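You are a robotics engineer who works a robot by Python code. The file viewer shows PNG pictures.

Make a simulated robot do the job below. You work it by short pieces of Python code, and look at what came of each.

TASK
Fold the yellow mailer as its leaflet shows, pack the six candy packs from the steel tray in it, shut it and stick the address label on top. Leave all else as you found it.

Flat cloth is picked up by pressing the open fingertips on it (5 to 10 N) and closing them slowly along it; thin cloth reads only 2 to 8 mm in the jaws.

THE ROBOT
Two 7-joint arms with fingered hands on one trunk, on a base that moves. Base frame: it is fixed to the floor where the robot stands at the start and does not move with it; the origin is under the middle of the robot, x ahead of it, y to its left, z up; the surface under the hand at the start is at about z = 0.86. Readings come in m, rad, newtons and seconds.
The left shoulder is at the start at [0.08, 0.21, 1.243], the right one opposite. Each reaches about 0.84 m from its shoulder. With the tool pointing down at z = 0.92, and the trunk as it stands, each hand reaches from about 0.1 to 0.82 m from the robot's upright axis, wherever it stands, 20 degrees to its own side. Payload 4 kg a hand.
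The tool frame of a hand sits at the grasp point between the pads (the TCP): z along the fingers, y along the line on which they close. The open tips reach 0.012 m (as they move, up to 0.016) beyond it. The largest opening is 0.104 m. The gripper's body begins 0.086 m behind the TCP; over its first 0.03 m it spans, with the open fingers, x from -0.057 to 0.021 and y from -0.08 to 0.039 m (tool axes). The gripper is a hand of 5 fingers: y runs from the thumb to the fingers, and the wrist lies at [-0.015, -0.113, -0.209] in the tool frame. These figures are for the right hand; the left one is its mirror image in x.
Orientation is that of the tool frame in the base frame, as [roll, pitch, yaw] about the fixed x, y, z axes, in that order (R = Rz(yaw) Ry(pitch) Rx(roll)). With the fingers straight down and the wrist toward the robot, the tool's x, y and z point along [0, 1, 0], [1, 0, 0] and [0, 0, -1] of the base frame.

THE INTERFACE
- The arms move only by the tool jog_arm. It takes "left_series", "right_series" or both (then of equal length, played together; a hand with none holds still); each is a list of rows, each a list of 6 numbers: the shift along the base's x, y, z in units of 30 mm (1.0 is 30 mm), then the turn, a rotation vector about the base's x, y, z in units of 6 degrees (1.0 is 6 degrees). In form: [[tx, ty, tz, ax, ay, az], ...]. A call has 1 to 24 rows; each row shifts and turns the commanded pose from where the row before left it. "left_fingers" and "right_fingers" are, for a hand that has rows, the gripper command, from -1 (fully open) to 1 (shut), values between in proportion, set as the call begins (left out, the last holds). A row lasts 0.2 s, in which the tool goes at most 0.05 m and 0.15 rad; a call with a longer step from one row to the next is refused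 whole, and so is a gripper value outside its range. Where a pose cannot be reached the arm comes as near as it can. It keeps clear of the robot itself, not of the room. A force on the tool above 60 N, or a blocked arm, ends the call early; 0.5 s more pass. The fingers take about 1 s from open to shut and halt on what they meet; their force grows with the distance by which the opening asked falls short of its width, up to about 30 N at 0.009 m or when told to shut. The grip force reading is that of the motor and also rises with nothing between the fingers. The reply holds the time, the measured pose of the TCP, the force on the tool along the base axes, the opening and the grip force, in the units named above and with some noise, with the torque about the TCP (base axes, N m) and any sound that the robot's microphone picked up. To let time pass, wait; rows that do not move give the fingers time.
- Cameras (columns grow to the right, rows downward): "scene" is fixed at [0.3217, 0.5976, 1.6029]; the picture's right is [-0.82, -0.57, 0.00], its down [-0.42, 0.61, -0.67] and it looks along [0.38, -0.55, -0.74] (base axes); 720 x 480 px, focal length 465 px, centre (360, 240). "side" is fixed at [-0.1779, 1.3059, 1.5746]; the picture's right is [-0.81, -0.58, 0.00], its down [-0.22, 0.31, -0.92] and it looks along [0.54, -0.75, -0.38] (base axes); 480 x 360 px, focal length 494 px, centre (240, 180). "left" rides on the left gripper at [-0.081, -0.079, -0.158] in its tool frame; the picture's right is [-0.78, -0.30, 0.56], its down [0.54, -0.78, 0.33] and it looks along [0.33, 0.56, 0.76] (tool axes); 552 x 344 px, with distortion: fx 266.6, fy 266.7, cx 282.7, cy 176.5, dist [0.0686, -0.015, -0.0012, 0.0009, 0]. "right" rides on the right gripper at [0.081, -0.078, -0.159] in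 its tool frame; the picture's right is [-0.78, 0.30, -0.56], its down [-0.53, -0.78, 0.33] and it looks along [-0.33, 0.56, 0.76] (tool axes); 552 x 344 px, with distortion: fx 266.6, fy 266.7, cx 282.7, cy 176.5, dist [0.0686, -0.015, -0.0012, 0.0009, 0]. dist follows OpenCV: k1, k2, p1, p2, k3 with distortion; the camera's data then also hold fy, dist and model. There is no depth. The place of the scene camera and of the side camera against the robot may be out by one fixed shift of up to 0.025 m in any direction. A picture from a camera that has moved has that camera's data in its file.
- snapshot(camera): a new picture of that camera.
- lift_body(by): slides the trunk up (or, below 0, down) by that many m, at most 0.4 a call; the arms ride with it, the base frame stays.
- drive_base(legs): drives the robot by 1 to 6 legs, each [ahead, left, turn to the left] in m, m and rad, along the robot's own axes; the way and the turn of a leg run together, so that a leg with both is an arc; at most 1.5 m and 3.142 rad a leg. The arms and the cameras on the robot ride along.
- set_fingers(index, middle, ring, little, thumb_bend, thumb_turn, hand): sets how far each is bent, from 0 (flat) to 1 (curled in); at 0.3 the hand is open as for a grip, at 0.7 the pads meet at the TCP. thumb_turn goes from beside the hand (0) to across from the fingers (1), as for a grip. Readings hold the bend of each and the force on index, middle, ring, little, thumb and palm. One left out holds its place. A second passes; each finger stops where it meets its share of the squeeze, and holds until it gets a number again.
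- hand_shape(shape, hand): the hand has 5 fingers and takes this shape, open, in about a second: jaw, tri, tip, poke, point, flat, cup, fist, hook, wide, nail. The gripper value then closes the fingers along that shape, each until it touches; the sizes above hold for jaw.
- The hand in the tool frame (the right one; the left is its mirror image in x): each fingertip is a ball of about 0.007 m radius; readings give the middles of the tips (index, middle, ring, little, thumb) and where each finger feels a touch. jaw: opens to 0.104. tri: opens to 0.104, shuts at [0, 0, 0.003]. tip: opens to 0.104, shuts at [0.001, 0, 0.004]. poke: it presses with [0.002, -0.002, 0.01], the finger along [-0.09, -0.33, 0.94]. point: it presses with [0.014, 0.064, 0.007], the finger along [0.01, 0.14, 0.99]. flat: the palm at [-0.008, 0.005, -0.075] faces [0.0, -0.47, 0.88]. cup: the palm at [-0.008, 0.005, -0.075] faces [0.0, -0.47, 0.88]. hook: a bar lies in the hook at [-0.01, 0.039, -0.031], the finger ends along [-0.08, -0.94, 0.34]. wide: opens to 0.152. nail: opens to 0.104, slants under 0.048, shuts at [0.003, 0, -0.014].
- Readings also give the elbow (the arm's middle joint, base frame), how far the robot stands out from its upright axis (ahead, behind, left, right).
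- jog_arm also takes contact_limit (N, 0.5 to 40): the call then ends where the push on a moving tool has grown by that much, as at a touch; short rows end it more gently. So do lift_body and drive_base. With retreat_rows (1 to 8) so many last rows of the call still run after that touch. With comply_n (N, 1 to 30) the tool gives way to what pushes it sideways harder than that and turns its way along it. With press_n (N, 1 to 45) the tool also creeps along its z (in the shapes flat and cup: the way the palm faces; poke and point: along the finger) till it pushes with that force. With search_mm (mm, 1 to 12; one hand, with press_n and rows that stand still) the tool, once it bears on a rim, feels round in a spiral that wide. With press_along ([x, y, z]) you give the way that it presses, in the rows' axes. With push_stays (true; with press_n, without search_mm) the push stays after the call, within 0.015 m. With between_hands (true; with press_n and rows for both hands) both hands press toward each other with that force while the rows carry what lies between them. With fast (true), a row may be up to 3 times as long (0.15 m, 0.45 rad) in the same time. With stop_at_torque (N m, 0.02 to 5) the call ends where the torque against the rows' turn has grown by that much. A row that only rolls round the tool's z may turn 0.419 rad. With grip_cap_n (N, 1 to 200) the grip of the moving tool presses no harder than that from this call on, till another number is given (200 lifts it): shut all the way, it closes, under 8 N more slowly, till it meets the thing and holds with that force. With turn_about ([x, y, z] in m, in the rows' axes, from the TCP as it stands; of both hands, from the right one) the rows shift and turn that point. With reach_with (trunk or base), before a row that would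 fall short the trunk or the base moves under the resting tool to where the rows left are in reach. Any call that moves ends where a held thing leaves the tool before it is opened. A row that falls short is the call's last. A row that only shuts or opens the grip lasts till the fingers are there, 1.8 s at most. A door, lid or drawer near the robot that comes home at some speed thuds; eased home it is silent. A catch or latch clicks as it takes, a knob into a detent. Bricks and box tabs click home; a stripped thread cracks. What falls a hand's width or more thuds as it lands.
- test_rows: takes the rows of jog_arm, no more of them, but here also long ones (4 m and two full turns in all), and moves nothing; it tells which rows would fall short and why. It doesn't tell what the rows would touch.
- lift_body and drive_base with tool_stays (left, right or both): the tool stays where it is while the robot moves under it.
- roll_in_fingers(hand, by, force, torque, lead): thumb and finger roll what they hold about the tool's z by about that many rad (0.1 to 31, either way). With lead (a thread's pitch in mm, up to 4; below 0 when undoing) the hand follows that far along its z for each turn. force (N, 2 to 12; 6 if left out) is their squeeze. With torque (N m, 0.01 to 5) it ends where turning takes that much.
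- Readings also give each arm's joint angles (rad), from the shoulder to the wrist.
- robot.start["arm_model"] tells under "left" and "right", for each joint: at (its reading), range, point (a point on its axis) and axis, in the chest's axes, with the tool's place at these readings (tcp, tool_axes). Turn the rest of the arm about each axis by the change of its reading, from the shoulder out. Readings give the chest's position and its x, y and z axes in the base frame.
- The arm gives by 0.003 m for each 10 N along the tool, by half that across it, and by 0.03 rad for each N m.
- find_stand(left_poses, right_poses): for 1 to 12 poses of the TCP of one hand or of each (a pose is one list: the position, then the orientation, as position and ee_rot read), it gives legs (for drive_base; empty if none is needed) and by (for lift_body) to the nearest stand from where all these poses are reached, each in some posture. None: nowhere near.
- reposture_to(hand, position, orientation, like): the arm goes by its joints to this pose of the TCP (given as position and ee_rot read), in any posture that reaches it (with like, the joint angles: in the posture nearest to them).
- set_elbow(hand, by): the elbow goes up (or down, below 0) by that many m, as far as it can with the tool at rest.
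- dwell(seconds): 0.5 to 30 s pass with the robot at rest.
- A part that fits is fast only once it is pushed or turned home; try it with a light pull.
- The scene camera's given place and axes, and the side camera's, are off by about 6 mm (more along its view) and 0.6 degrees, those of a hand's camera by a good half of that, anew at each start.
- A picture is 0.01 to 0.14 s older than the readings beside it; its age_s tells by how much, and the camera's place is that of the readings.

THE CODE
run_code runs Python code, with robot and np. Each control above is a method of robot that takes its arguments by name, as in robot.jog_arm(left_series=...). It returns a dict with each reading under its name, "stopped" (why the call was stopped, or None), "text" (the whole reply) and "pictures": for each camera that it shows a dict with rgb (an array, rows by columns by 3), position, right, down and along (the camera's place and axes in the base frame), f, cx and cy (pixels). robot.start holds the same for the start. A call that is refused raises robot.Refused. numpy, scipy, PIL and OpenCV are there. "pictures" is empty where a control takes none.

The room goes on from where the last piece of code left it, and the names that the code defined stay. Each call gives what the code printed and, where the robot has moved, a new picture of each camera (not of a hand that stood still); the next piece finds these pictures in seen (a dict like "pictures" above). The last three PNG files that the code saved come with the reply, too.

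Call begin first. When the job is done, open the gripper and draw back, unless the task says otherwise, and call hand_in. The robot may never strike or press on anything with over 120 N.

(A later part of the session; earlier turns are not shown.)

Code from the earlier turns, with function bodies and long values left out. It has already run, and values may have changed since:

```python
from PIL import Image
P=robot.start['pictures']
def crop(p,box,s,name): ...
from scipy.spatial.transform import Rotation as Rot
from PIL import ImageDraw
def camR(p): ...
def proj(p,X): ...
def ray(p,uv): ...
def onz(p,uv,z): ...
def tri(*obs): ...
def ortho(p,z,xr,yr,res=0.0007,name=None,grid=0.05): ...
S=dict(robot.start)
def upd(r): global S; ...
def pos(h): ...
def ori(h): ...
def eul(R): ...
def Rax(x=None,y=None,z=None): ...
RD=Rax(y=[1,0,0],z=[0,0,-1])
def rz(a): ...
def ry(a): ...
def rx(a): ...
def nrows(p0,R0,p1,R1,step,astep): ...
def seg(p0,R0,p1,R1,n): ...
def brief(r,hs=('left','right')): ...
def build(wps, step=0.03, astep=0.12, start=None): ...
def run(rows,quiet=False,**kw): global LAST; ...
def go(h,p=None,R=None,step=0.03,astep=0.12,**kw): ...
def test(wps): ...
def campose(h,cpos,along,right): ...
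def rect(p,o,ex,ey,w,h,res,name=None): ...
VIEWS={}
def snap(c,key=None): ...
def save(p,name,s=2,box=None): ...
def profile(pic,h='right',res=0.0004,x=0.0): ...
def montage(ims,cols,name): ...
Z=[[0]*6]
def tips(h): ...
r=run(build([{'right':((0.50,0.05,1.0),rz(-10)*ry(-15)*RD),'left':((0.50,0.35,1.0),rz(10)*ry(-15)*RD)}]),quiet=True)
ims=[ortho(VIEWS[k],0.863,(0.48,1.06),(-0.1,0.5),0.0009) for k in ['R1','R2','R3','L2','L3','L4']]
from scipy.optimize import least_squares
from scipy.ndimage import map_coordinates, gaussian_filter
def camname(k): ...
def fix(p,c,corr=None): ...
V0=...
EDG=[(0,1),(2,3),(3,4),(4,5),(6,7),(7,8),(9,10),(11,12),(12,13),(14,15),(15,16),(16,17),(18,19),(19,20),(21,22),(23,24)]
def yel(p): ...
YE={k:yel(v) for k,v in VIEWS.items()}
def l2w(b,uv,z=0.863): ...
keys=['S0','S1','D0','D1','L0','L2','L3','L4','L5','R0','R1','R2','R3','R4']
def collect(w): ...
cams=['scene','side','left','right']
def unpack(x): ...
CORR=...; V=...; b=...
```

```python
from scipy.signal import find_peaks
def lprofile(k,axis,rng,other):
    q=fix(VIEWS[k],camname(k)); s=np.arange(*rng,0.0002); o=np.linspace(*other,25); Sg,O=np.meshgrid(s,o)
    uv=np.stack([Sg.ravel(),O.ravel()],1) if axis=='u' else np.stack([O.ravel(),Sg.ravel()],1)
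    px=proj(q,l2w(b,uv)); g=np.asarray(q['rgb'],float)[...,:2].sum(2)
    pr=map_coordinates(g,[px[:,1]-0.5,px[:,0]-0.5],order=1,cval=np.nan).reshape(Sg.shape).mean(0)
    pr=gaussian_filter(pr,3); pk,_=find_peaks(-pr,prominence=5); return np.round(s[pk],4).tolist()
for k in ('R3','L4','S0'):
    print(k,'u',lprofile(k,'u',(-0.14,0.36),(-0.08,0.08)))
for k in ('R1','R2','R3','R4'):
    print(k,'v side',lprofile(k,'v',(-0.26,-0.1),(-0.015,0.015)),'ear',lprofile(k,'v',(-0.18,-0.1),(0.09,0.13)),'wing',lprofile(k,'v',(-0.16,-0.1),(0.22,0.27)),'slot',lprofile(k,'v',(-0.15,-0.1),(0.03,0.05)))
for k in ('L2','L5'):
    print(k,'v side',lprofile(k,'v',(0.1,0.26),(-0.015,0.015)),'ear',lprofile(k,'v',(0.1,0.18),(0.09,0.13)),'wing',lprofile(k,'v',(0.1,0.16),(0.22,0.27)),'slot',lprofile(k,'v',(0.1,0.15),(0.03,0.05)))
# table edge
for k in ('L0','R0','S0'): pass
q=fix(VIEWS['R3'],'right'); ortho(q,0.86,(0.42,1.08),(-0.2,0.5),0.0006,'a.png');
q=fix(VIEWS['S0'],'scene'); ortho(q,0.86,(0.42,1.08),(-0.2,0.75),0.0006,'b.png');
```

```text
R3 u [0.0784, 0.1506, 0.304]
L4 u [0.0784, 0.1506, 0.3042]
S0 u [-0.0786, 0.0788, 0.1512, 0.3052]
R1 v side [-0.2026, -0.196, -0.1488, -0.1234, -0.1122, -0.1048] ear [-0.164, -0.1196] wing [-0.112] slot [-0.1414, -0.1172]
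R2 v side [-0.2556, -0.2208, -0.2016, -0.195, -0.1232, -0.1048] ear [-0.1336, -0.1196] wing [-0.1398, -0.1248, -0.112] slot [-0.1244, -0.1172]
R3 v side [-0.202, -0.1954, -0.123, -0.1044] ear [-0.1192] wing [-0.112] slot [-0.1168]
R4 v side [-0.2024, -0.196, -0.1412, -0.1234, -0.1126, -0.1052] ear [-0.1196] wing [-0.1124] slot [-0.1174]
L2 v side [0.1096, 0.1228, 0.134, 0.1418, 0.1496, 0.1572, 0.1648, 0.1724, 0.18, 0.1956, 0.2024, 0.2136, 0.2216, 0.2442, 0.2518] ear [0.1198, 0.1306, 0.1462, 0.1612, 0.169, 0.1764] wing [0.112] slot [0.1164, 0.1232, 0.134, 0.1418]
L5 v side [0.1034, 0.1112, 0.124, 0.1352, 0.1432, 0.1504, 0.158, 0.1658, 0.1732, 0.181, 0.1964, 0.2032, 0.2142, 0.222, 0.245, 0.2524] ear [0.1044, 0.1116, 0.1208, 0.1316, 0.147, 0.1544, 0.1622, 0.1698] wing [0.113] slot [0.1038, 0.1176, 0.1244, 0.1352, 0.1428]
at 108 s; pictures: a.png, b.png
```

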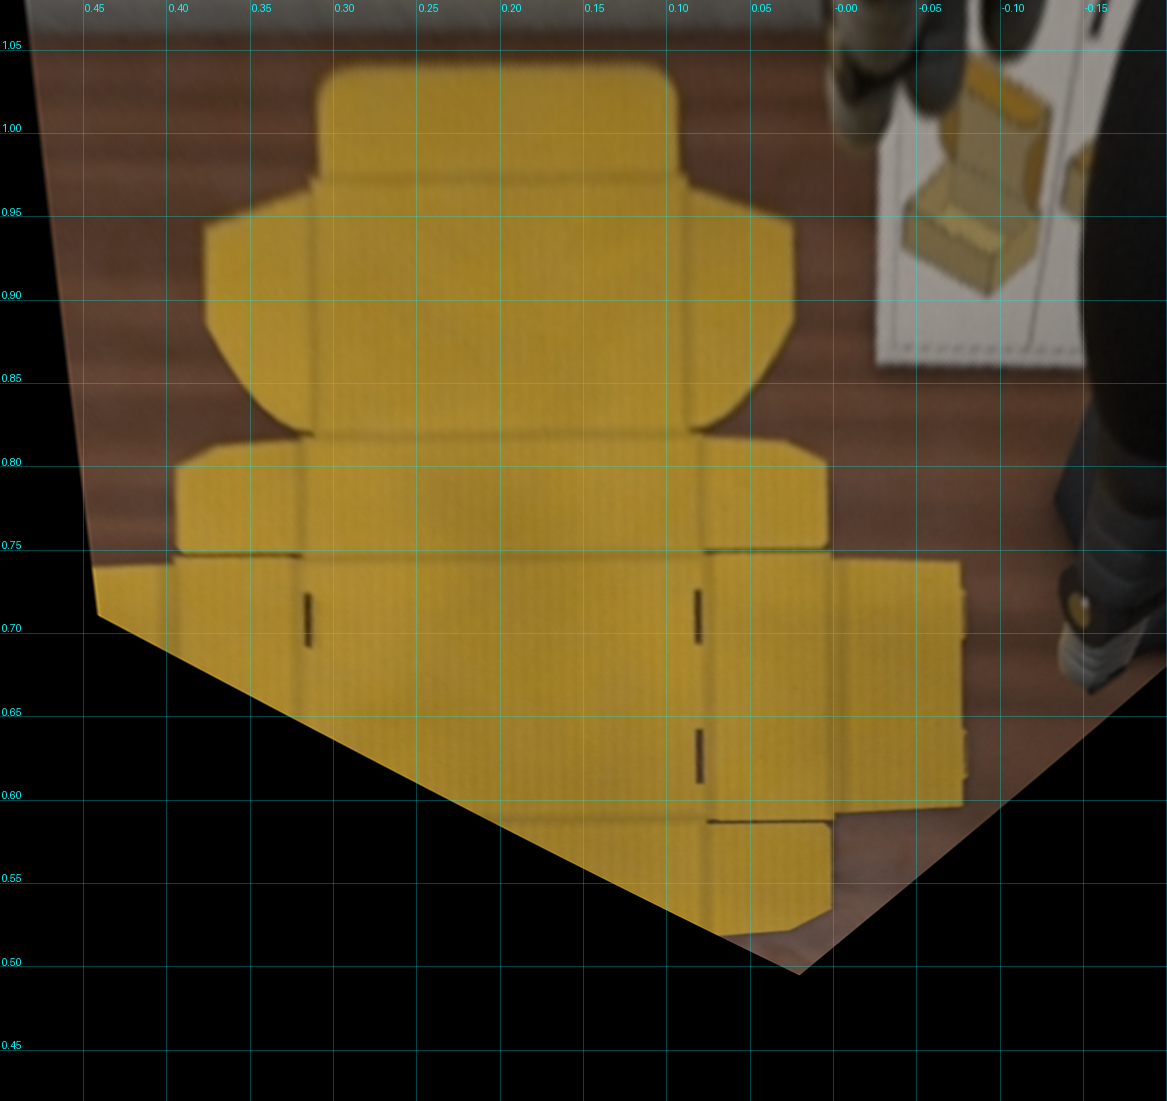

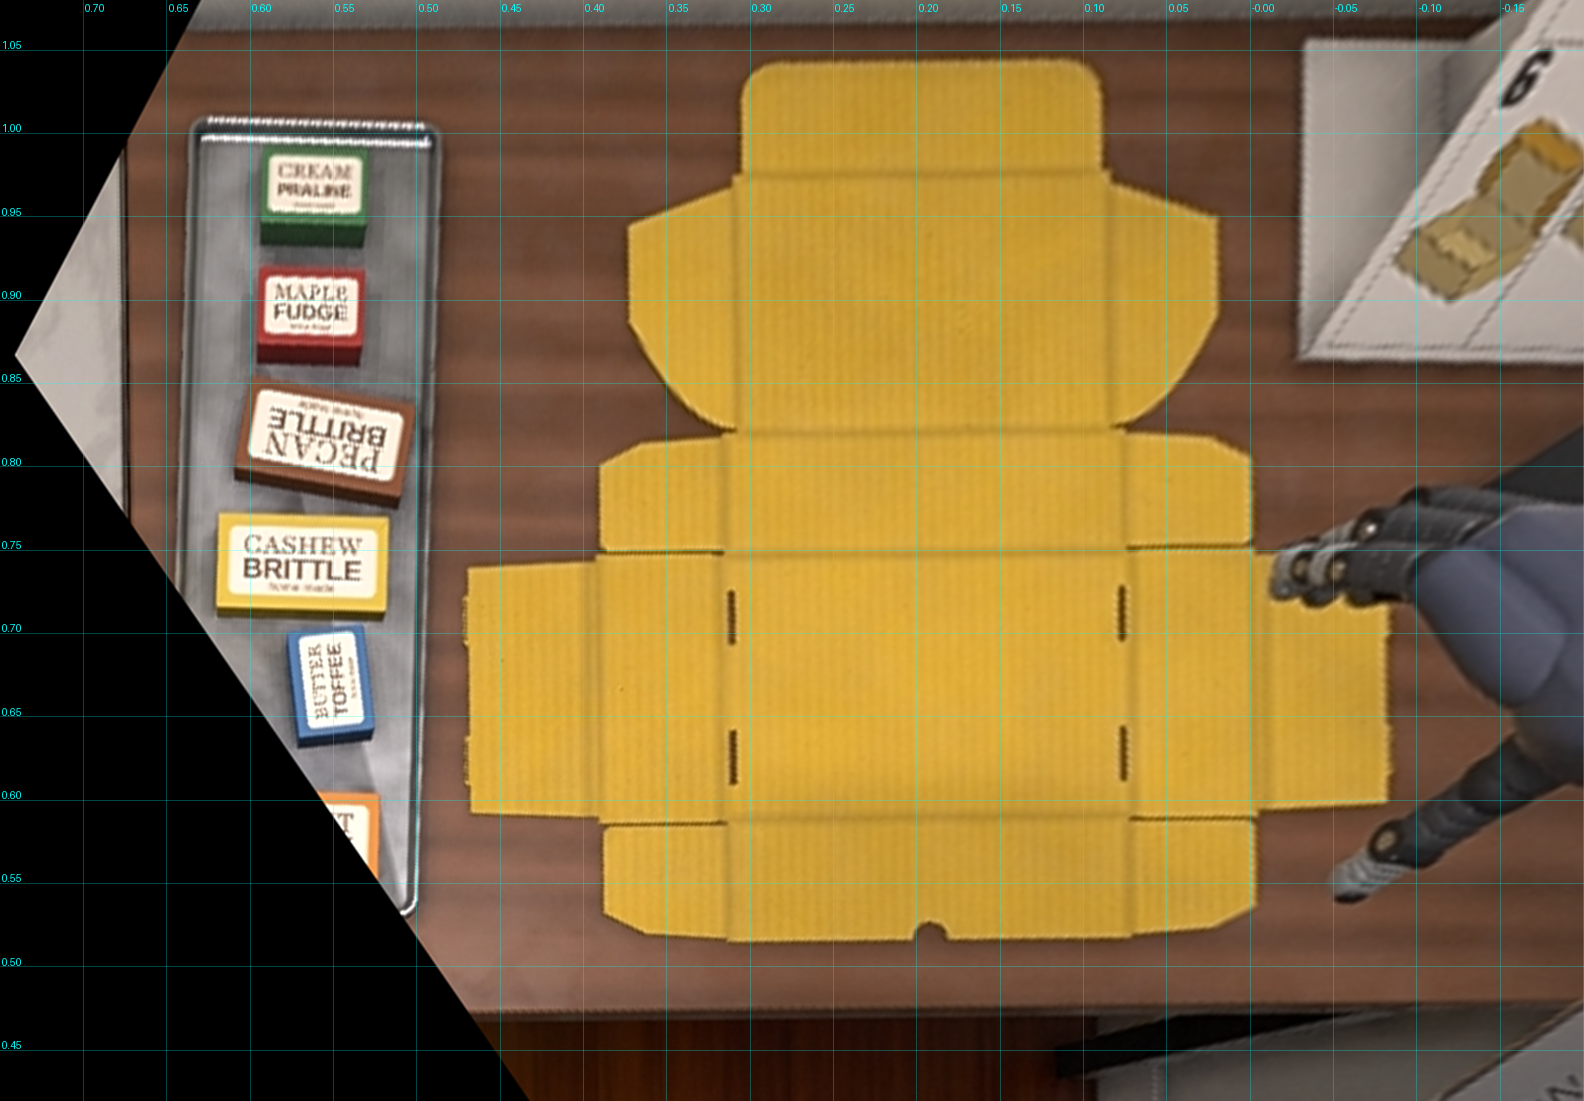

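```python
_snap=snap
def snap(c,key=None):
    p=fix(robot.snapshot(camera=c)['pictures'][c],c)
    if key: VW[key]=p
    return p
VW={}
R=rz(-65)*ry(-55)*RD
r=run(build([{'left':((0.55,0.33,1.08),rz(-20)*ry(-30)*RD),'right':((0.56,0.03,1.03),RD)},{'left':((0.66,0.26,1.12),R),'right':((0.61,0.10,1.03),RD)}]))
ims=[profile(snap('left'))]
upd(robot.hand_shape(shape='nail',hand='right'))
upd(robot.jog_arm(right_series=Z*6,right_fingers=0.2)); ims.append(profile(snap('left'))); print(S['right_fingertips'],S['right_bend'])
upd(robot.set_fingers(index=1,hand='right'));upd(robot.dwell(seconds=1)); ims.append(profile(snap('left'))); print(S['right_fingertips'],S['right_bend'],S['right_shape'])
montage(ims,3,'a.png')
save(snap('right'),'b.png',5,(200,150,400,344))
```

```text
t 111.2 stopped: None
  left [0.6603, 0.2604, 1.1189] [124.8, 0.2, 24.8] F [0.4, 0.4, 0.4] w 0.1036 ff [0.0, 0.0, 0.0, 0.0, 0.1, 0.1]
  right [0.6098, 0.0968, 1.0322] [-179.7, 0.2, 89.9] F [-0.6, 0.5, 0.0] w 0.1015 ff [0.0, 0.0, 0.0, 0.0, 0.0, 0.1]
[[0.0011, 0.0277, -0.0139], [-0.0092, -0.0041, -0.0475], [-0.0243, -0.007, -0.0541], [-0.0362, -0.0078, -0.0623], [0.0011, -0.0294, -0.0147]] [0.64, 0.93, 0.95, 0.96, 0.42, 1.0]
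[[0.0049, -0.0062, -0.0568], [-0.0092, -0.0041, -0.0475], [-0.0243, -0.007, -0.0541], [-0.0362, -0.0078, -0.0623], [0.0011, -0.0294, -0.0147]] [1.0, 0.93, 0.95, 0.96, 0.42, 1.0] fingers
at 118 s; pictures: scene, right, left, side, a.png, b.png
```

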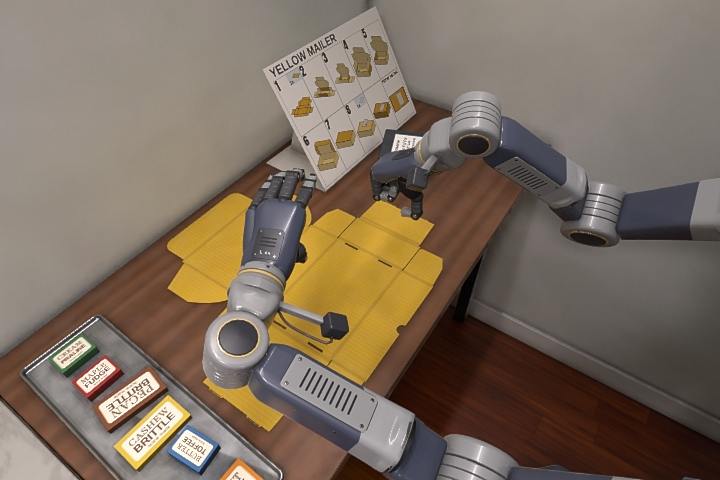

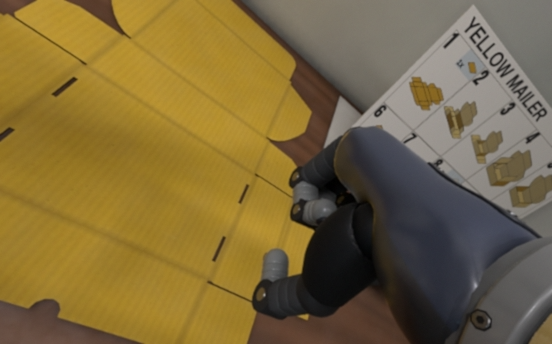

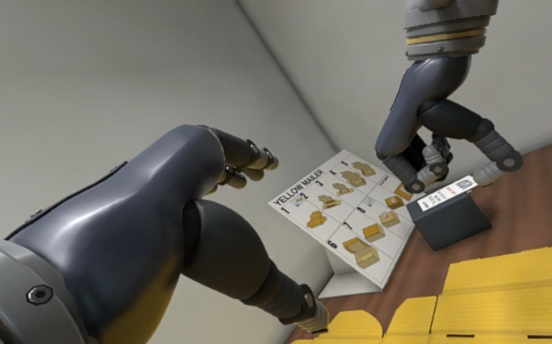

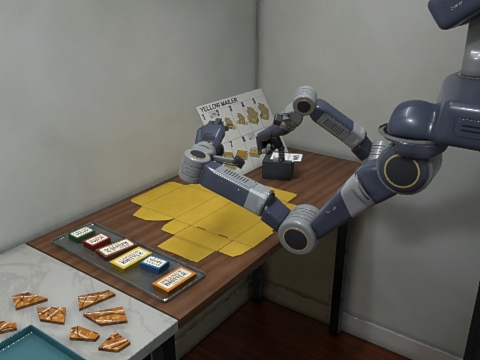

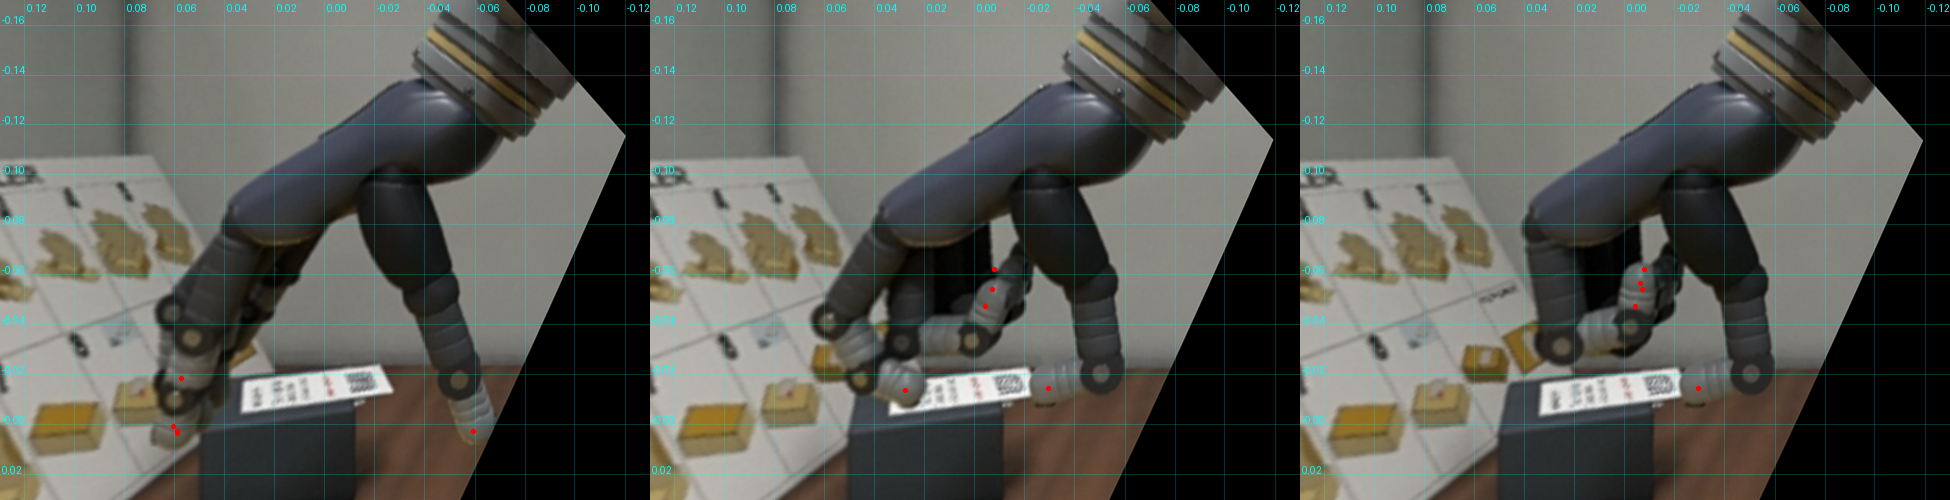

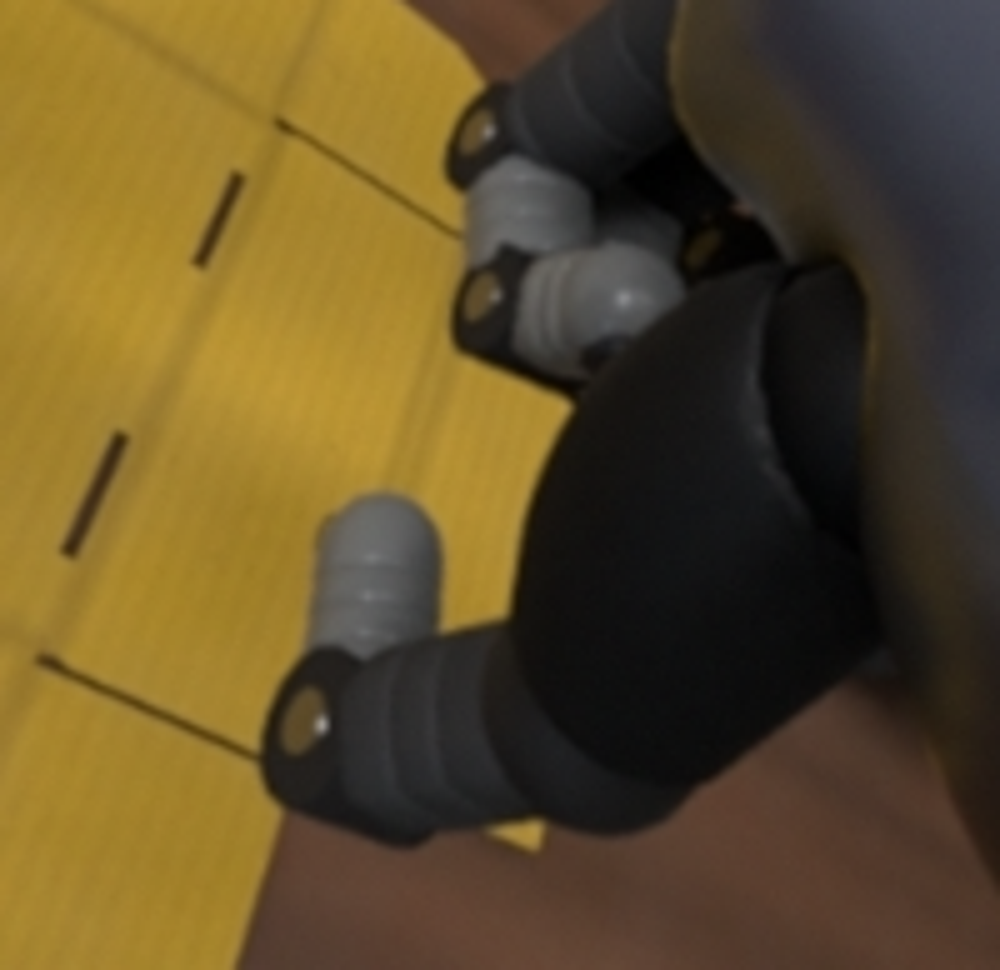

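```python
ZM=0.8615
def mir(pts,s): return [(u,v*s) for u,v in pts]
PAN={} # name: (parent, hinge point(u,v), outward dir(u,v), polygon)
PAN['base']=(None,None,None,[(-.0785,-.1233),(-.0785,.1233),(.0785,.1233),(.0785,-.1233)])
PAN['F']=('base',(-.0785,0),(-1,0),[(-.0785,-.1198),(-.1515,-.121),(-.1515,.121),(-.0785,.1198)])
PAN['B']=('base',(.0785,0),(1,0),[(.0785,-.1198),(.151,-.121),(.151,.121),(.0785,.1198)])
PAN['lid']=('B',(.151,0),(1,0),[(.151,-.1122),(.304,-.1122),(.304,.1122),(.151,.1122)])
PAN['T']=('lid',(.304,0),(1,0),[(.304,-.108),(.355,-.108),(.367,-.102),(.3725,-.09),(.3725,.09),(.367,.102),(.355,.108),(.304,.108)])
for s,n in ((1,'L'),(-1,'R')):
    ear=[(.0815,.1198),(.0815,.191),(.085,.1946),(.1335,.1946),(.1458,.171),(.1497,.1198)]
    PAN['eF'+n]=('F',(0,.1198*s),(0,s),mir([(-u,v) for u,v in ear],s))
    PAN['eB'+n]=('B',(0,.1198*s),(0,s),mir(ear,s))
    PAN['S'+n]=('base',(0,.1233*s),(0,s),mir([(-.080,.1233),(-.080,.1958),(.080,.1958),(.080,.1233)],s))
    PAN['G'+n]=('S'+n,(0,.1958*s),(0,s),mir([(-.0765,.1958),(-.0765,.2024),(.0765,.2024),(.0765,.1958)],s))
    PAN['I'+n]=('G'+n,(0,.2024*s),(0,s),mir([(-.0763,.2024),(-.0733,.2737),(.0733,.2737),(.0763,.2024)],s))
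    PAN['W'+n]=('lid',(0,.1122*s),(0,s),mir([(.1535,.1122),(.157,.124),(.167,.139),(.19,.158),(.22,.176),(.2768,.176),(.2988,.1122)],s))
BOX={'x':b[0],'y':b[1],'yaw':np.degrees(b[2])}; BOX.update({k:0.0 for k in PAN if k!='base'})
def frames(B):
    Fm={}
    for k,(par,hp,od,poly) in PAN.items():
        if par is None:
            Fm[k]=((rz(B['yaw'])*ry(B.get('pitch',0))*rx(B.get('roll',0))).as_matrix(),np.array([B['x'],B['y'],ZM+B.get('dz',0)]))
        else:
            ax=np.cross([od[0],od[1],0],[0,0,1]); Rl=Rot.from_rotvec(ax*np.radians(B[k])).as_matrix(); h=np.array([hp[0],hp[1],0])
            Rp,tp=Fm[par]; Fm[k]=(Rp@Rl,tp+Rp@(h-Rl@h))
    return Fm
def pt(k,u,v,w=0,B=None,**ch):
    B=dict(B or BOX,**ch); Rm,t=frames(B)[k]; return Rm@np.array([u,v,w])+t
def overlay(p,B=None,s=3,box=None,name=None,marks=(),only=None):
    B=B or BOX; Fm=frames(B); im=Image.fromarray(np.asarray(p['rgb'],np.uint8)); box=box or (0,0,im.width,im.height)
    im=im.crop(box); im=im.resize((int(im.width*s),int(im.height*s)),Image.BICUBIC); d=ImageDraw.Draw(im,'RGBA')
    for k,(par,hp,od,poly) in PAN.items():
        if only and k not in only: continue
        Rm,t=Fm[k]; q=np.array([(u,v,0) for u,v in poly+[poly[0]]]); q=np.concatenate([np.linspace(q[i],q[i+1],5) for i in range(len(q)-1)])
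        uv=(proj(p,q@Rm.T+t)-box[:2])*s
        for i in range(len(uv)-1):
            if abs(uv[i:i+2]).max()<5000: d.line([tuple(uv[i]),tuple(uv[i+1])],fill=(0,90,255,170))
    for m in marks:
        c=(proj(p,m)[0]-box[:2])*s; d.ellipse([c[0]-3,c[1]-3,c[0]+3,c[1]+3],fill=(255,0,0,255))
    if name: im.save(name)
    return im
RLh=rz(-80)*RD
w=[{'right':((0.50,0.06,1.0),RD),'left':((0.66,0.30,1.05),rz(-70)*ry(-20)*RD)},{'left':((0.685,0.265,0.90),RLh)}]
rows=build(w,10,3); print(robot.test_rows(left_series=rows['left'],right_series=rows['right'])['text'])
r=run(build(w),left_fingers=-0.2)
print(tips('left').round(4), S['left_joint angles'],S['left_elbow'])
```

```text
left hand would fall short: row 2 (row 2: joint 4 at its end (1 is at the shoulder); short by 0.021 m and 0.052 rad; the last pose is in reach with the trunk moved by -0.1 m; with reach_with the robot looks for a place from which the rows are in reach)
left fingertips at the last pose, as now bent (base frame): [[0.688, 0.206, 0.897], [0.705, 0.208, 0.896], [0.722, 0.21, 0.9], [0.736, 0.215, 0.919], [0.674, 0.322, 0.898]]
right fingertips at the last pose, as now bent (base frame): [[0.494, 0.066, 1.056], [0.496, 0.052, 1.046], [0.493, 0.036, 1.054], [0.492, 0.024, 1.061], [0.471, 0.062, 1.014]]
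t 121.0 stopped: None
  left [0.6819, 0.2689, 0.9205] [177.2, -0.5, 11.5] F [-0.8, 0.0, 0.1] w 0.0626 ff [0.1, 0.0, 0.1, 0.0, 0.0, 0.0]
  right [0.4999, 0.0611, 0.9993] [180.0, 0.2, 89.9] F [0.9, 0.5, -0.4] w 0.034 ff [0.0, 0.0, 0.1, 0.0, 0.0, 0.0]
   >> left hand out of reach, approached as far as the arm can: row 12 (row 12: joint 4 at its end (1 is at the shoulder); short by 0.023 m and 0.052 rad)
[[0.6831 0.2305 0.9186]
 [0.7007 0.2334 0.9186]
 [0.7159 0.2363 0.9224]
 [0.7305 0.2388 0.935 ]
 [0.6742 0.3069 0.9157]] [-0.028, 1.337, -0.227, 0.077, 0.927, -1.283, -1.491] [0.3669, 0.4146, 1.1541]
at 121 s; pictures: scene, right, left, side
```

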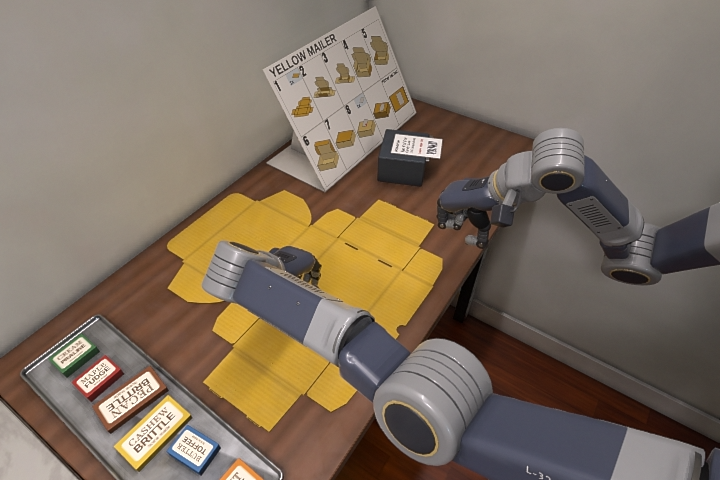

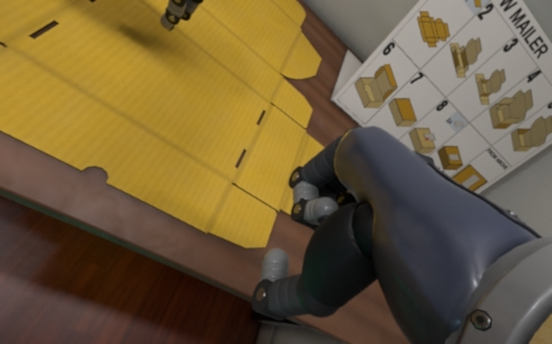

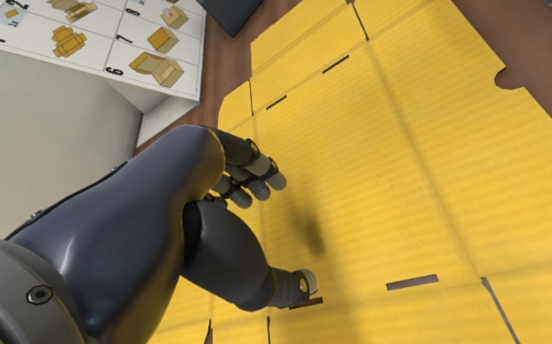

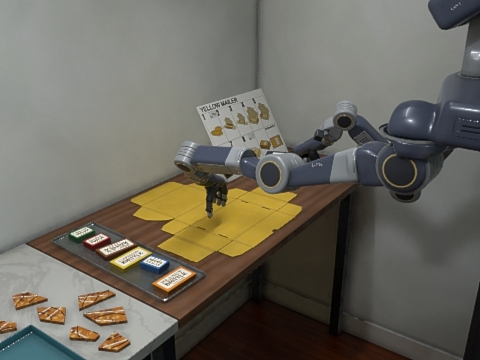

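```python
r=upd(robot.drive_base(legs=[[0.13,0,0]],tool_stays='both')); print(r['text'])
AM=robot.start['arm_model']
def fk(h,q,full=False,chest=None):
    m=AM[h]; Rm=np.eye(3); t=np.zeros(3); pts=[]; axs=[]
    for i in range(7):
        p=np.array(m['point'][i]); a=np.array(m['axis'][i]); a=a/np.linalg.norm(a)
        pts.append(Rm@p+t); axs.append(Rm@a)
        th=q[i]-m['at'][i]; K=np.array([[0,-a[2],a[1]],[a[2],0,-a[0]],[-a[1],a[0],0]]); Rl=np.eye(3)+np.sin(th)*K+(1-np.cos(th))*K@K
        t=t+Rm@(p-Rl@p); Rm=Rm@Rl
    C=np.array(S['chest axes']).T; c=np.array(S['chest position'] if chest is None else chest)
    P_=C@(Rm@m['tcp']+t)+c; R_=C@Rm@np.array(m['tool_axes']).T
    if full: return P_,R_,np.array(pts)@C.T+c,np.array(axs)@C.T
    return P_,R_
for h in ('left','right'):
    P_,R_,pts,_=fk(h,S[h+'_joint angles'],True); print(h,P_-pos(h),np.degrees((Rot.from_matrix(R_)*ori(h).inv()).as_rotvec()),pts[3],S[h+'_elbow'])
def ik(h,p,R,q0=None,chest=None,it=60):
    q=np.array(S[h+'_joint angles'] if q0 is None else q0,float); lo,hi=np.array(AM[h]['range']).T; Rt=R.as_matrix()
    for _ in range(it):
        P_,R_,pts,axs=fk(h,q,True,chest); e=np.r_[np.array(p)-P_,0.3*Rot.from_matrix(Rt@R_.T).as_rotvec()]
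        if np.linalg.norm(e)<3e-4: break
        J=np.r_[np.cross(axs,P_-pts).T,0.3*axs.T]; act=np.ones(7)
        for _2 in range(3):
            Ja=J*act; dq=Ja.T@np.linalg.solve(Ja@Ja.T+1e-4*np.eye(6),e); dq*=min(1,0.3/max(1e-9,abs(dq).max()))
            bad=((q+dq<lo)|(q+dq>hi))&(act>0)
            if not bad.any(): break
            act[bad]=0
        q=np.clip(q+dq,lo,hi)
    return q,np.linalg.norm(e),pts
print(ik('left',(0.685,0.265,0.875),RLh))
```

```text
t: 124.7
left_position: [0.6813, 0.2744, 0.9209]
left_ee_rot: [3.091, -0.006, 0.208]
left_ft_force: [-0.2, 0.2, 0.1]
left_moment: [0.04, -0.02, 0.0]
left_gripper_width: 0.0626
left_grasp_force: 0.1
left_shape: jaw
left_bend: [0.46, 0.46, 0.46, 0.47, 0.46, 0.99]
left_finger forces: [0.1, 0.0, 0.0, 0.1, 0.0, 0.0]
left_fingertips: [[-0.0065, 0.0377, 0.0037], [0.0113, 0.0384, 0.0039], [0.0268, 0.0388, 0.0002], [0.0417, 0.0398, -0.0122], [0.0, -0.039, 0.0029]]
left_joint angles: [0.115, 0.73, -0.278, 1.211, 0.836, -1.607, -1.084]
left_elbow: [0.3941, 0.4446, 1.0038]
right_position: [0.5036, 0.0654, 0.999]
right_ee_rot: [3.14, 0.002, 1.575]
right_ft_force: [-0.4, 0.9, 0.9]
right_moment: [-0.04, -0.02, -0.02]
right_gripper_width: 0.034
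right_grasp_force: 0.0
right_shape: fingers
right_bend: [1.0, 0.93, 0.95, 0.96, 0.42, 1.0]
right_finger forces: [0.1, 0.0, 0.0, 0.0, 0.0, 0.1]
right_fingertips: [[0.0046, -0.0061, -0.0577], [-0.0092, -0.0041, -0.0475], [-0.0243, -0.007, -0.0541], [-0.0362, -0.0078, -0.0623], [0.0011, -0.0294, -0.0147]]
right_joint angles: [0.557, 0.304, -0.918, 2.389, -0.007, -1.972, 0.41]
right_elbow: [0.2734, -0.0602, 0.9504]
trunk travel left (down, up): [-0.617, 0.223]
robot x, y, heading: [0.132, 0.2033, 0.005]
stands out: [0.614, 0.27, 0.292, 0.328]
chest position: [0.1352, 0.2064, 1.2427]
chest axes: [[1.0, 0.0061, -0.0026], [-0.0061, 1.0, 0.0001], [0.0026, -0.0001, 1.0]]
left [-0.0020331   0.00027457  0.00234235] [-0.02124785 -0.3222763   0.04002143] [0.39417934 0.4452271  1.0064482 ] [0.3941, 0.4446, 1.0038]
right [-0.00448041  0.00038795  0.00167093] [ 0.04906104 -0.06257871  0.01773315] [ 0.27132939 -0.05715926  0.953013  ] [0.2734, -0.0602, 0.9504]
(array([ 0.0766758 ,  0.73186732, -0.30991225,  1.06172397,  0.80654957,
       -1.51369325, -1.16151116]), np.float64(4.728690504540515e-05), array([[0.21029786, 0.4174578 , 1.31272294],
       [0.21033374, 0.41736749, 1.24272241],
       [0.27030294, 0.42234892, 1.17577098],
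       [0.39563783, 0.43881841, 1.00692146],
       [0.48355092, 0.41748508, 1.04469586],
       [0.67997882, 0.37932639, 1.0841311 ],
       [0.68729097, 0.33777951, 1.02826819]]))
at 125 s; pictures: scene, right, left, side
```

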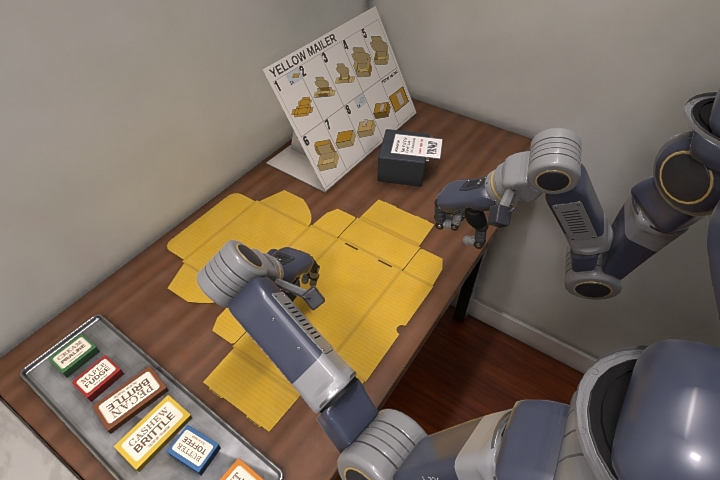

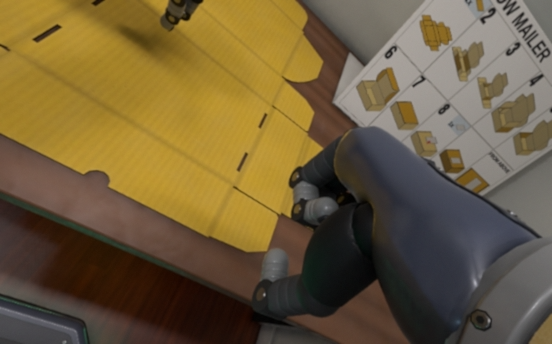

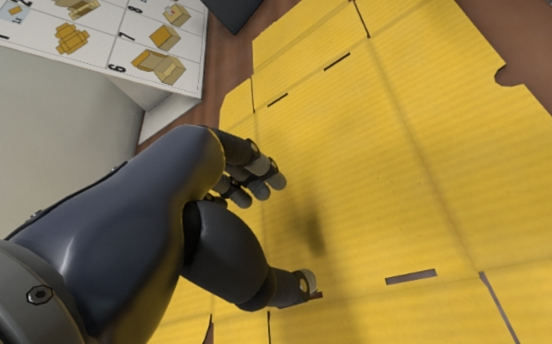

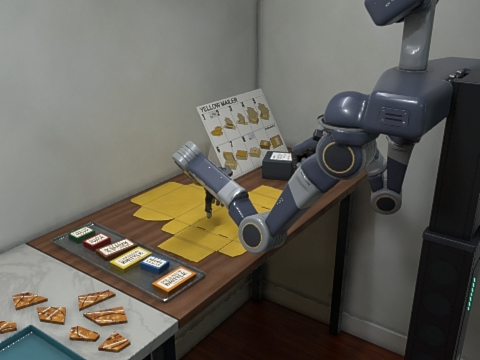

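```python
upd(robot.lift_body(by=0.06,tool_stays='both'))
def brief(r,hs=('left','right')):
    print('t',r.get('t'),'stopped:',r.get('stopped'))
    for h in hs:
        print(' ',h,np.round(S[h+'_position'],4).tolist(),np.round(np.degrees(S[h+'_ee_rot']),1).tolist(),'F',S[h+'_ft_force'],'w',S[h+'_gripper_width'],'ff',S[h+'_finger forces'],'elb',np.round(S[h+'_elbow'],2).tolist())
    for l in r['text'].split('\n'):
        k=l.split(':')[0]
        if k in r and not k.endswith('_touch') and 'sound' not in k: continue
        if 'joints allow' in l or l==r.get('stopped') or not l.strip(): continue
        print('   >>',l)
def tipto(h,i,target,R):
    return np.array(target,float)-R.apply(S[h+'_fingertips'][i])
r=go('left',(0.685,0.262,0.885),RLh,quiet=True)
r=go('left',(0.685,0.262,0.870),RLh,step=0.002,contact_limit=3)
r=upd(robot.jog_arm(left_series=Z*5,press_n=8,push_stays=True)); brief(r,('left',))
e=pt('F',-0.1515,-0.06); print('edge',e)
r=go('right',tipto('right',4,(e[0]-0.016,e[1],0.90),RD),RD)
r=go('right',tipto('right',4,(e[0]-0.016,e[1],0.876),RD),RD)
r=go('right',tipto('right',4,(e[0]-0.016,e[1],0.862),RD),RD,step=0.002,contact_limit=2)
print(tips('right')[4])
overlay(snap('right'),s=2.5,name='a.png',marks=[tips('right')[4]]);overlay(snap('left'),s=2.5,name='b.png',marks=[tips('right')[4]]);
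```

```text
t 129.3 stopped: stopped in row 9 (left hand): the force on the tool changed by as much as was asked; the commanded pose now lies on the row's line, as far along as the tool got
  left [0.6833, 0.2614, 0.8755] [-179.9, -0.1, 10.1] F [-0.1, -0.2, -0.2] w 0.0626 ff [0.1, 0.3, 0.0, 0.0, 0.0, 0.0] elb [0.38, 0.43, 1.05]
t 130.8 stopped: None
  left [0.6843, 0.2602, 0.8739] [179.9, -0.2, 10.0] F [-1.2, 0.2, 6.1] w 0.0624 ff [0.1, 2.1, 0.1, 0.0, 5.0, 0.0] elb [0.39, 0.43, 1.05]
   >> left_touch: [-, [0.0085, 0.0379, 0.012], -, -, [-0.0038, -0.0442, 0.0112]]
edge [0.5150505  0.13434488 0.8615    ]
t 132.3 stopped: None
  right [0.532, 0.1372, 0.8836] [179.9, 0.2, 90.2] F [-0.5, 0.8, -1.0] w 0.034 ff [0.0, 0.0, 0.0, 0.0, 0.1, 0.1] elb [0.15, 0.02, 1.01]
   >> left_touch: [-, [0.0083, 0.0382, 0.0121], -, -, -]
t 133.1 stopped: None
  right [0.5269, 0.1302, 0.86] [-179.7, -0.3, 89.8] F [-0.8, 0.0, -0.1] w 0.034 ff [0.1, 0.0, 0.0, 0.1, 0.1, 0.0] elb [0.13, 0.03, 1.01]
   >> left_touch: [[-0.0113, 0.0423, 0.0117], [0.0068, 0.038, 0.0117], -, -, [-0.0029, -0.0436, 0.0127]]
t 135.2 stopped: stopped in row 7 (right hand): the force on the tool changed by as much as was asked; the commanded pose now lies on the row's line, as far along as the tool got
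  right [0.5266, 0.1322, 0.8532] [180.0, 0.2, 89.9] F [0.2, -0.3, 1.4] w 0.0335 ff [0.1, 0.0, 0.0, 0.0, 1.0, 0.2] elb [0.13, 0.04, 1.02]
   >> left_touch: [-, [0.0078, 0.0376, 0.0122], -, -, [-0.003, -0.0458, 0.011]]
   >> right_touch: [-, -, -, -, [-0.0019, -0.0221, -0.0069]]
[0.4971934  0.13339687 0.86787921]
at 135 s; pictures: scene, right, left, side, a.png, b.png
```

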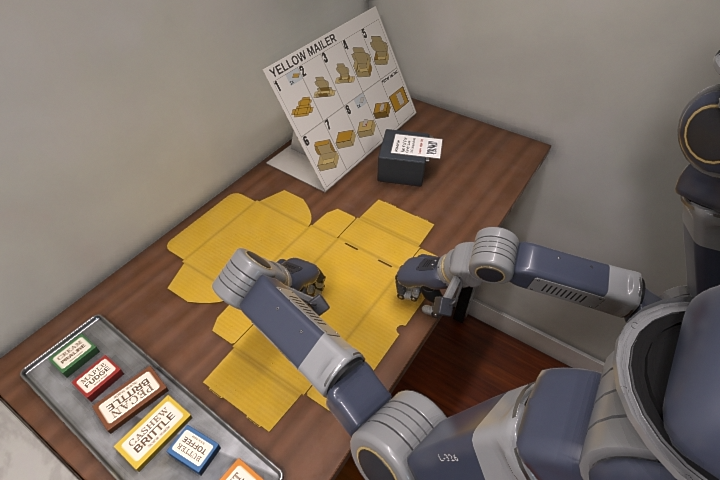

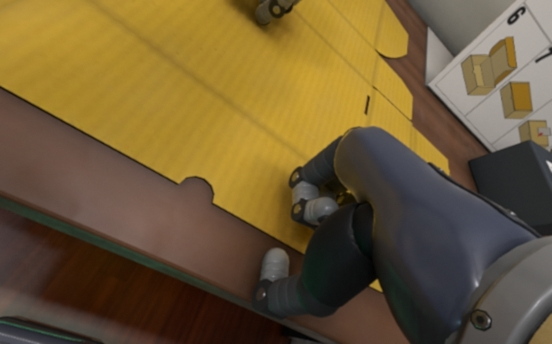

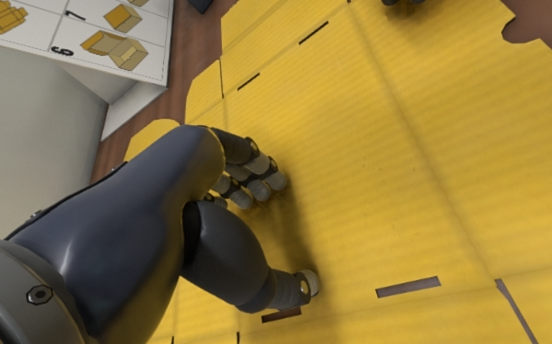

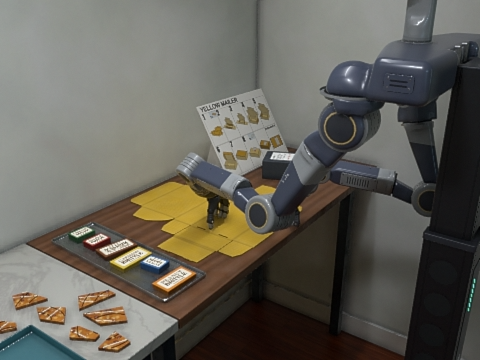

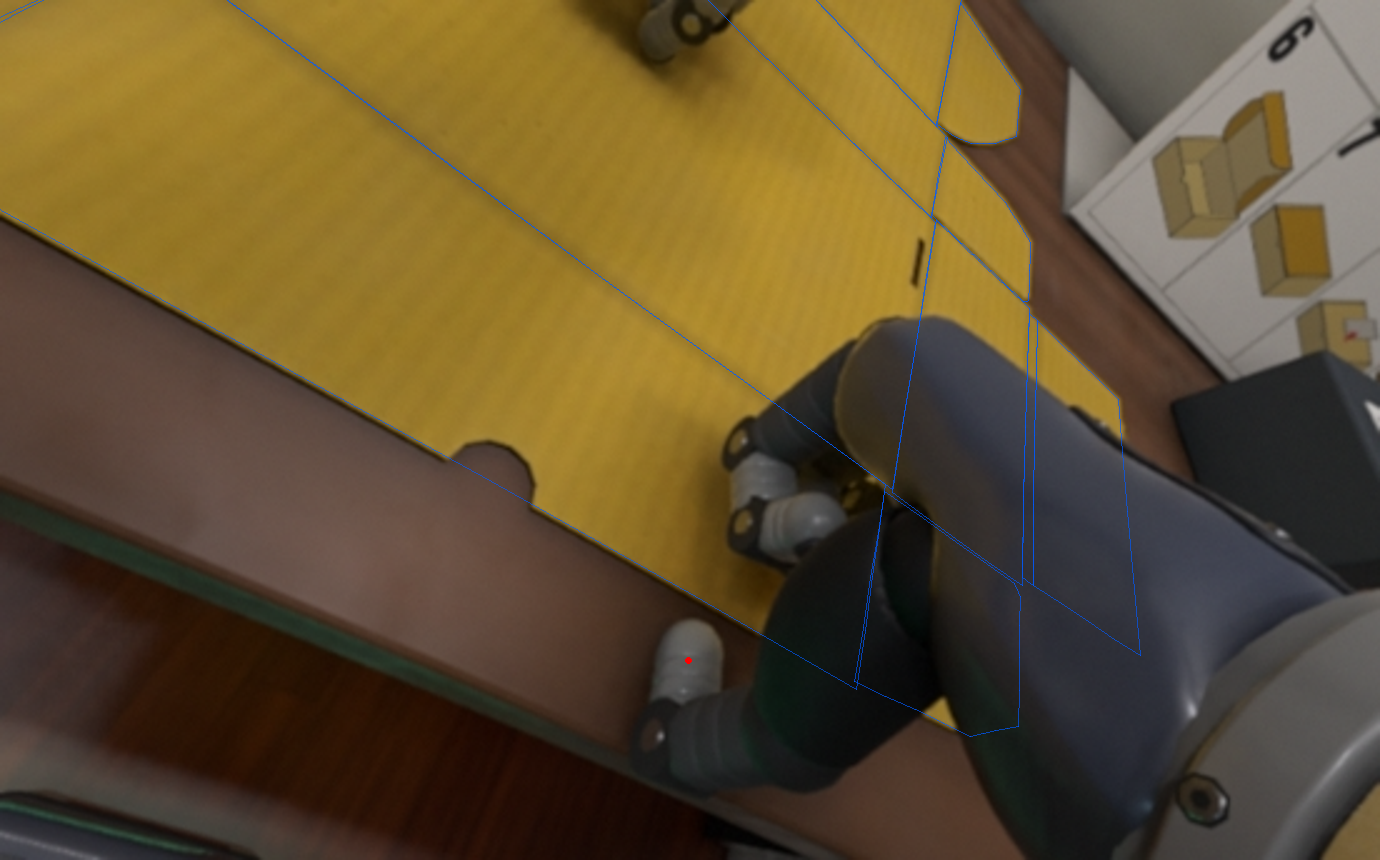

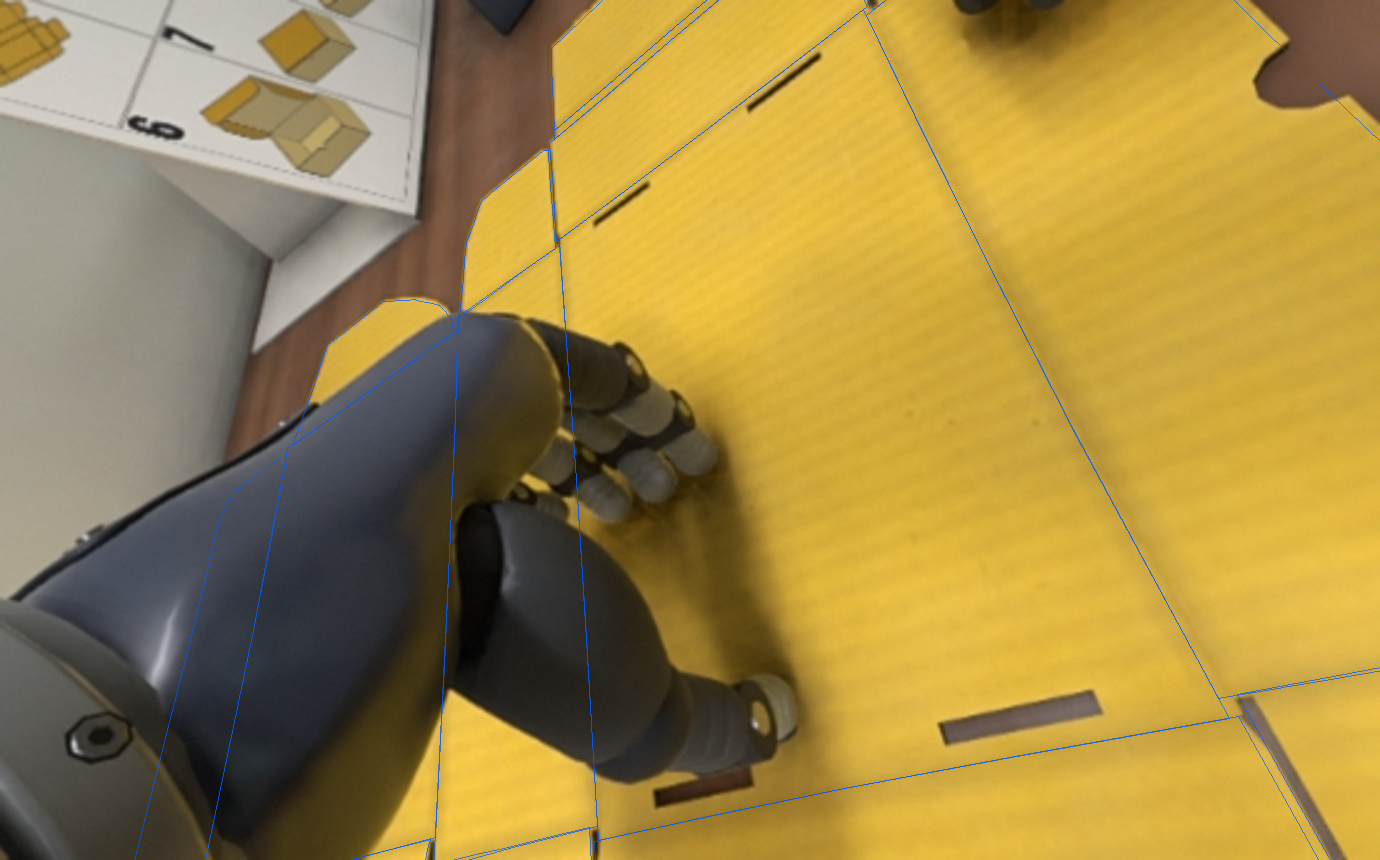

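```python
def jog(h,d,n=1,pad=0,**kw):
    rows=[np.r_[np.array(d,float)/n/0.03,0,0,0].tolist()]*n+Z*pad
    return upd(robot.jog_arm(**{h+'_series':rows},**kw))
def touch(h,r):
    for l in r['text'].split('\n'):
        if l.startswith(h+'_touch'): return l.split(':',1)[1]
for i in range(6):
    r=jog('right',(0.003,0,0),n=2,pad=2,press_n=2)
    print(tips('right')[4].round(4),S['right_ft_force'],S['right_finger forces'][4],touch('right',r),S['left_ft_force'],r['stopped'])
    if S['right_ft_force'][0]<-6: break
overlay(snap('right'),s=5,box=(150,150,400,344),name='a.png',marks=[tips('right')[4]]);
```

```text
[0.501  0.1329 0.8672] [-0.1, -0.7, 1.2] 1.2  [-, -, -, -, [-0.0021, -0.0232, -0.0066]] [0.9, 0.1, 9.4] None
[0.5035 0.134  0.8675] [0.6, 0.1, 0.0] 1.0  [-, -, -, -, [-0.0021, -0.0227, -0.007]] [0.3, -0.2, 7.2] None
[0.507  0.1341 0.8678] [0.0, -0.3, 0.3] 0.4  [-, -, -, -, [-0.0025, -0.0231, -0.0073]] [0.5, 0.0, 9.0] None
[0.5065 0.1348 0.8677] [-2.7, 1.6, 1.6] 3.4  [-, -, -, -, [0.0001, -0.0243, -0.0086]] [-0.4, -0.2, 7.0] None
[0.5107 0.1318 0.8695] [-3.1, -0.4, 2.8] 5.0  [-, -, -, -, [0.0008, -0.0246, -0.0082]] [1.2, -1.5, 6.9] None
[0.5141 0.1338 0.8693] [-4.3, -1.1, 3.4] 5.3  [-, -, -, -, [-0.0004, -0.0244, -0.0092]] [1.2, -0.5, 6.9] None
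at 142 s; pictures: scene, right, left, side, a.png
```

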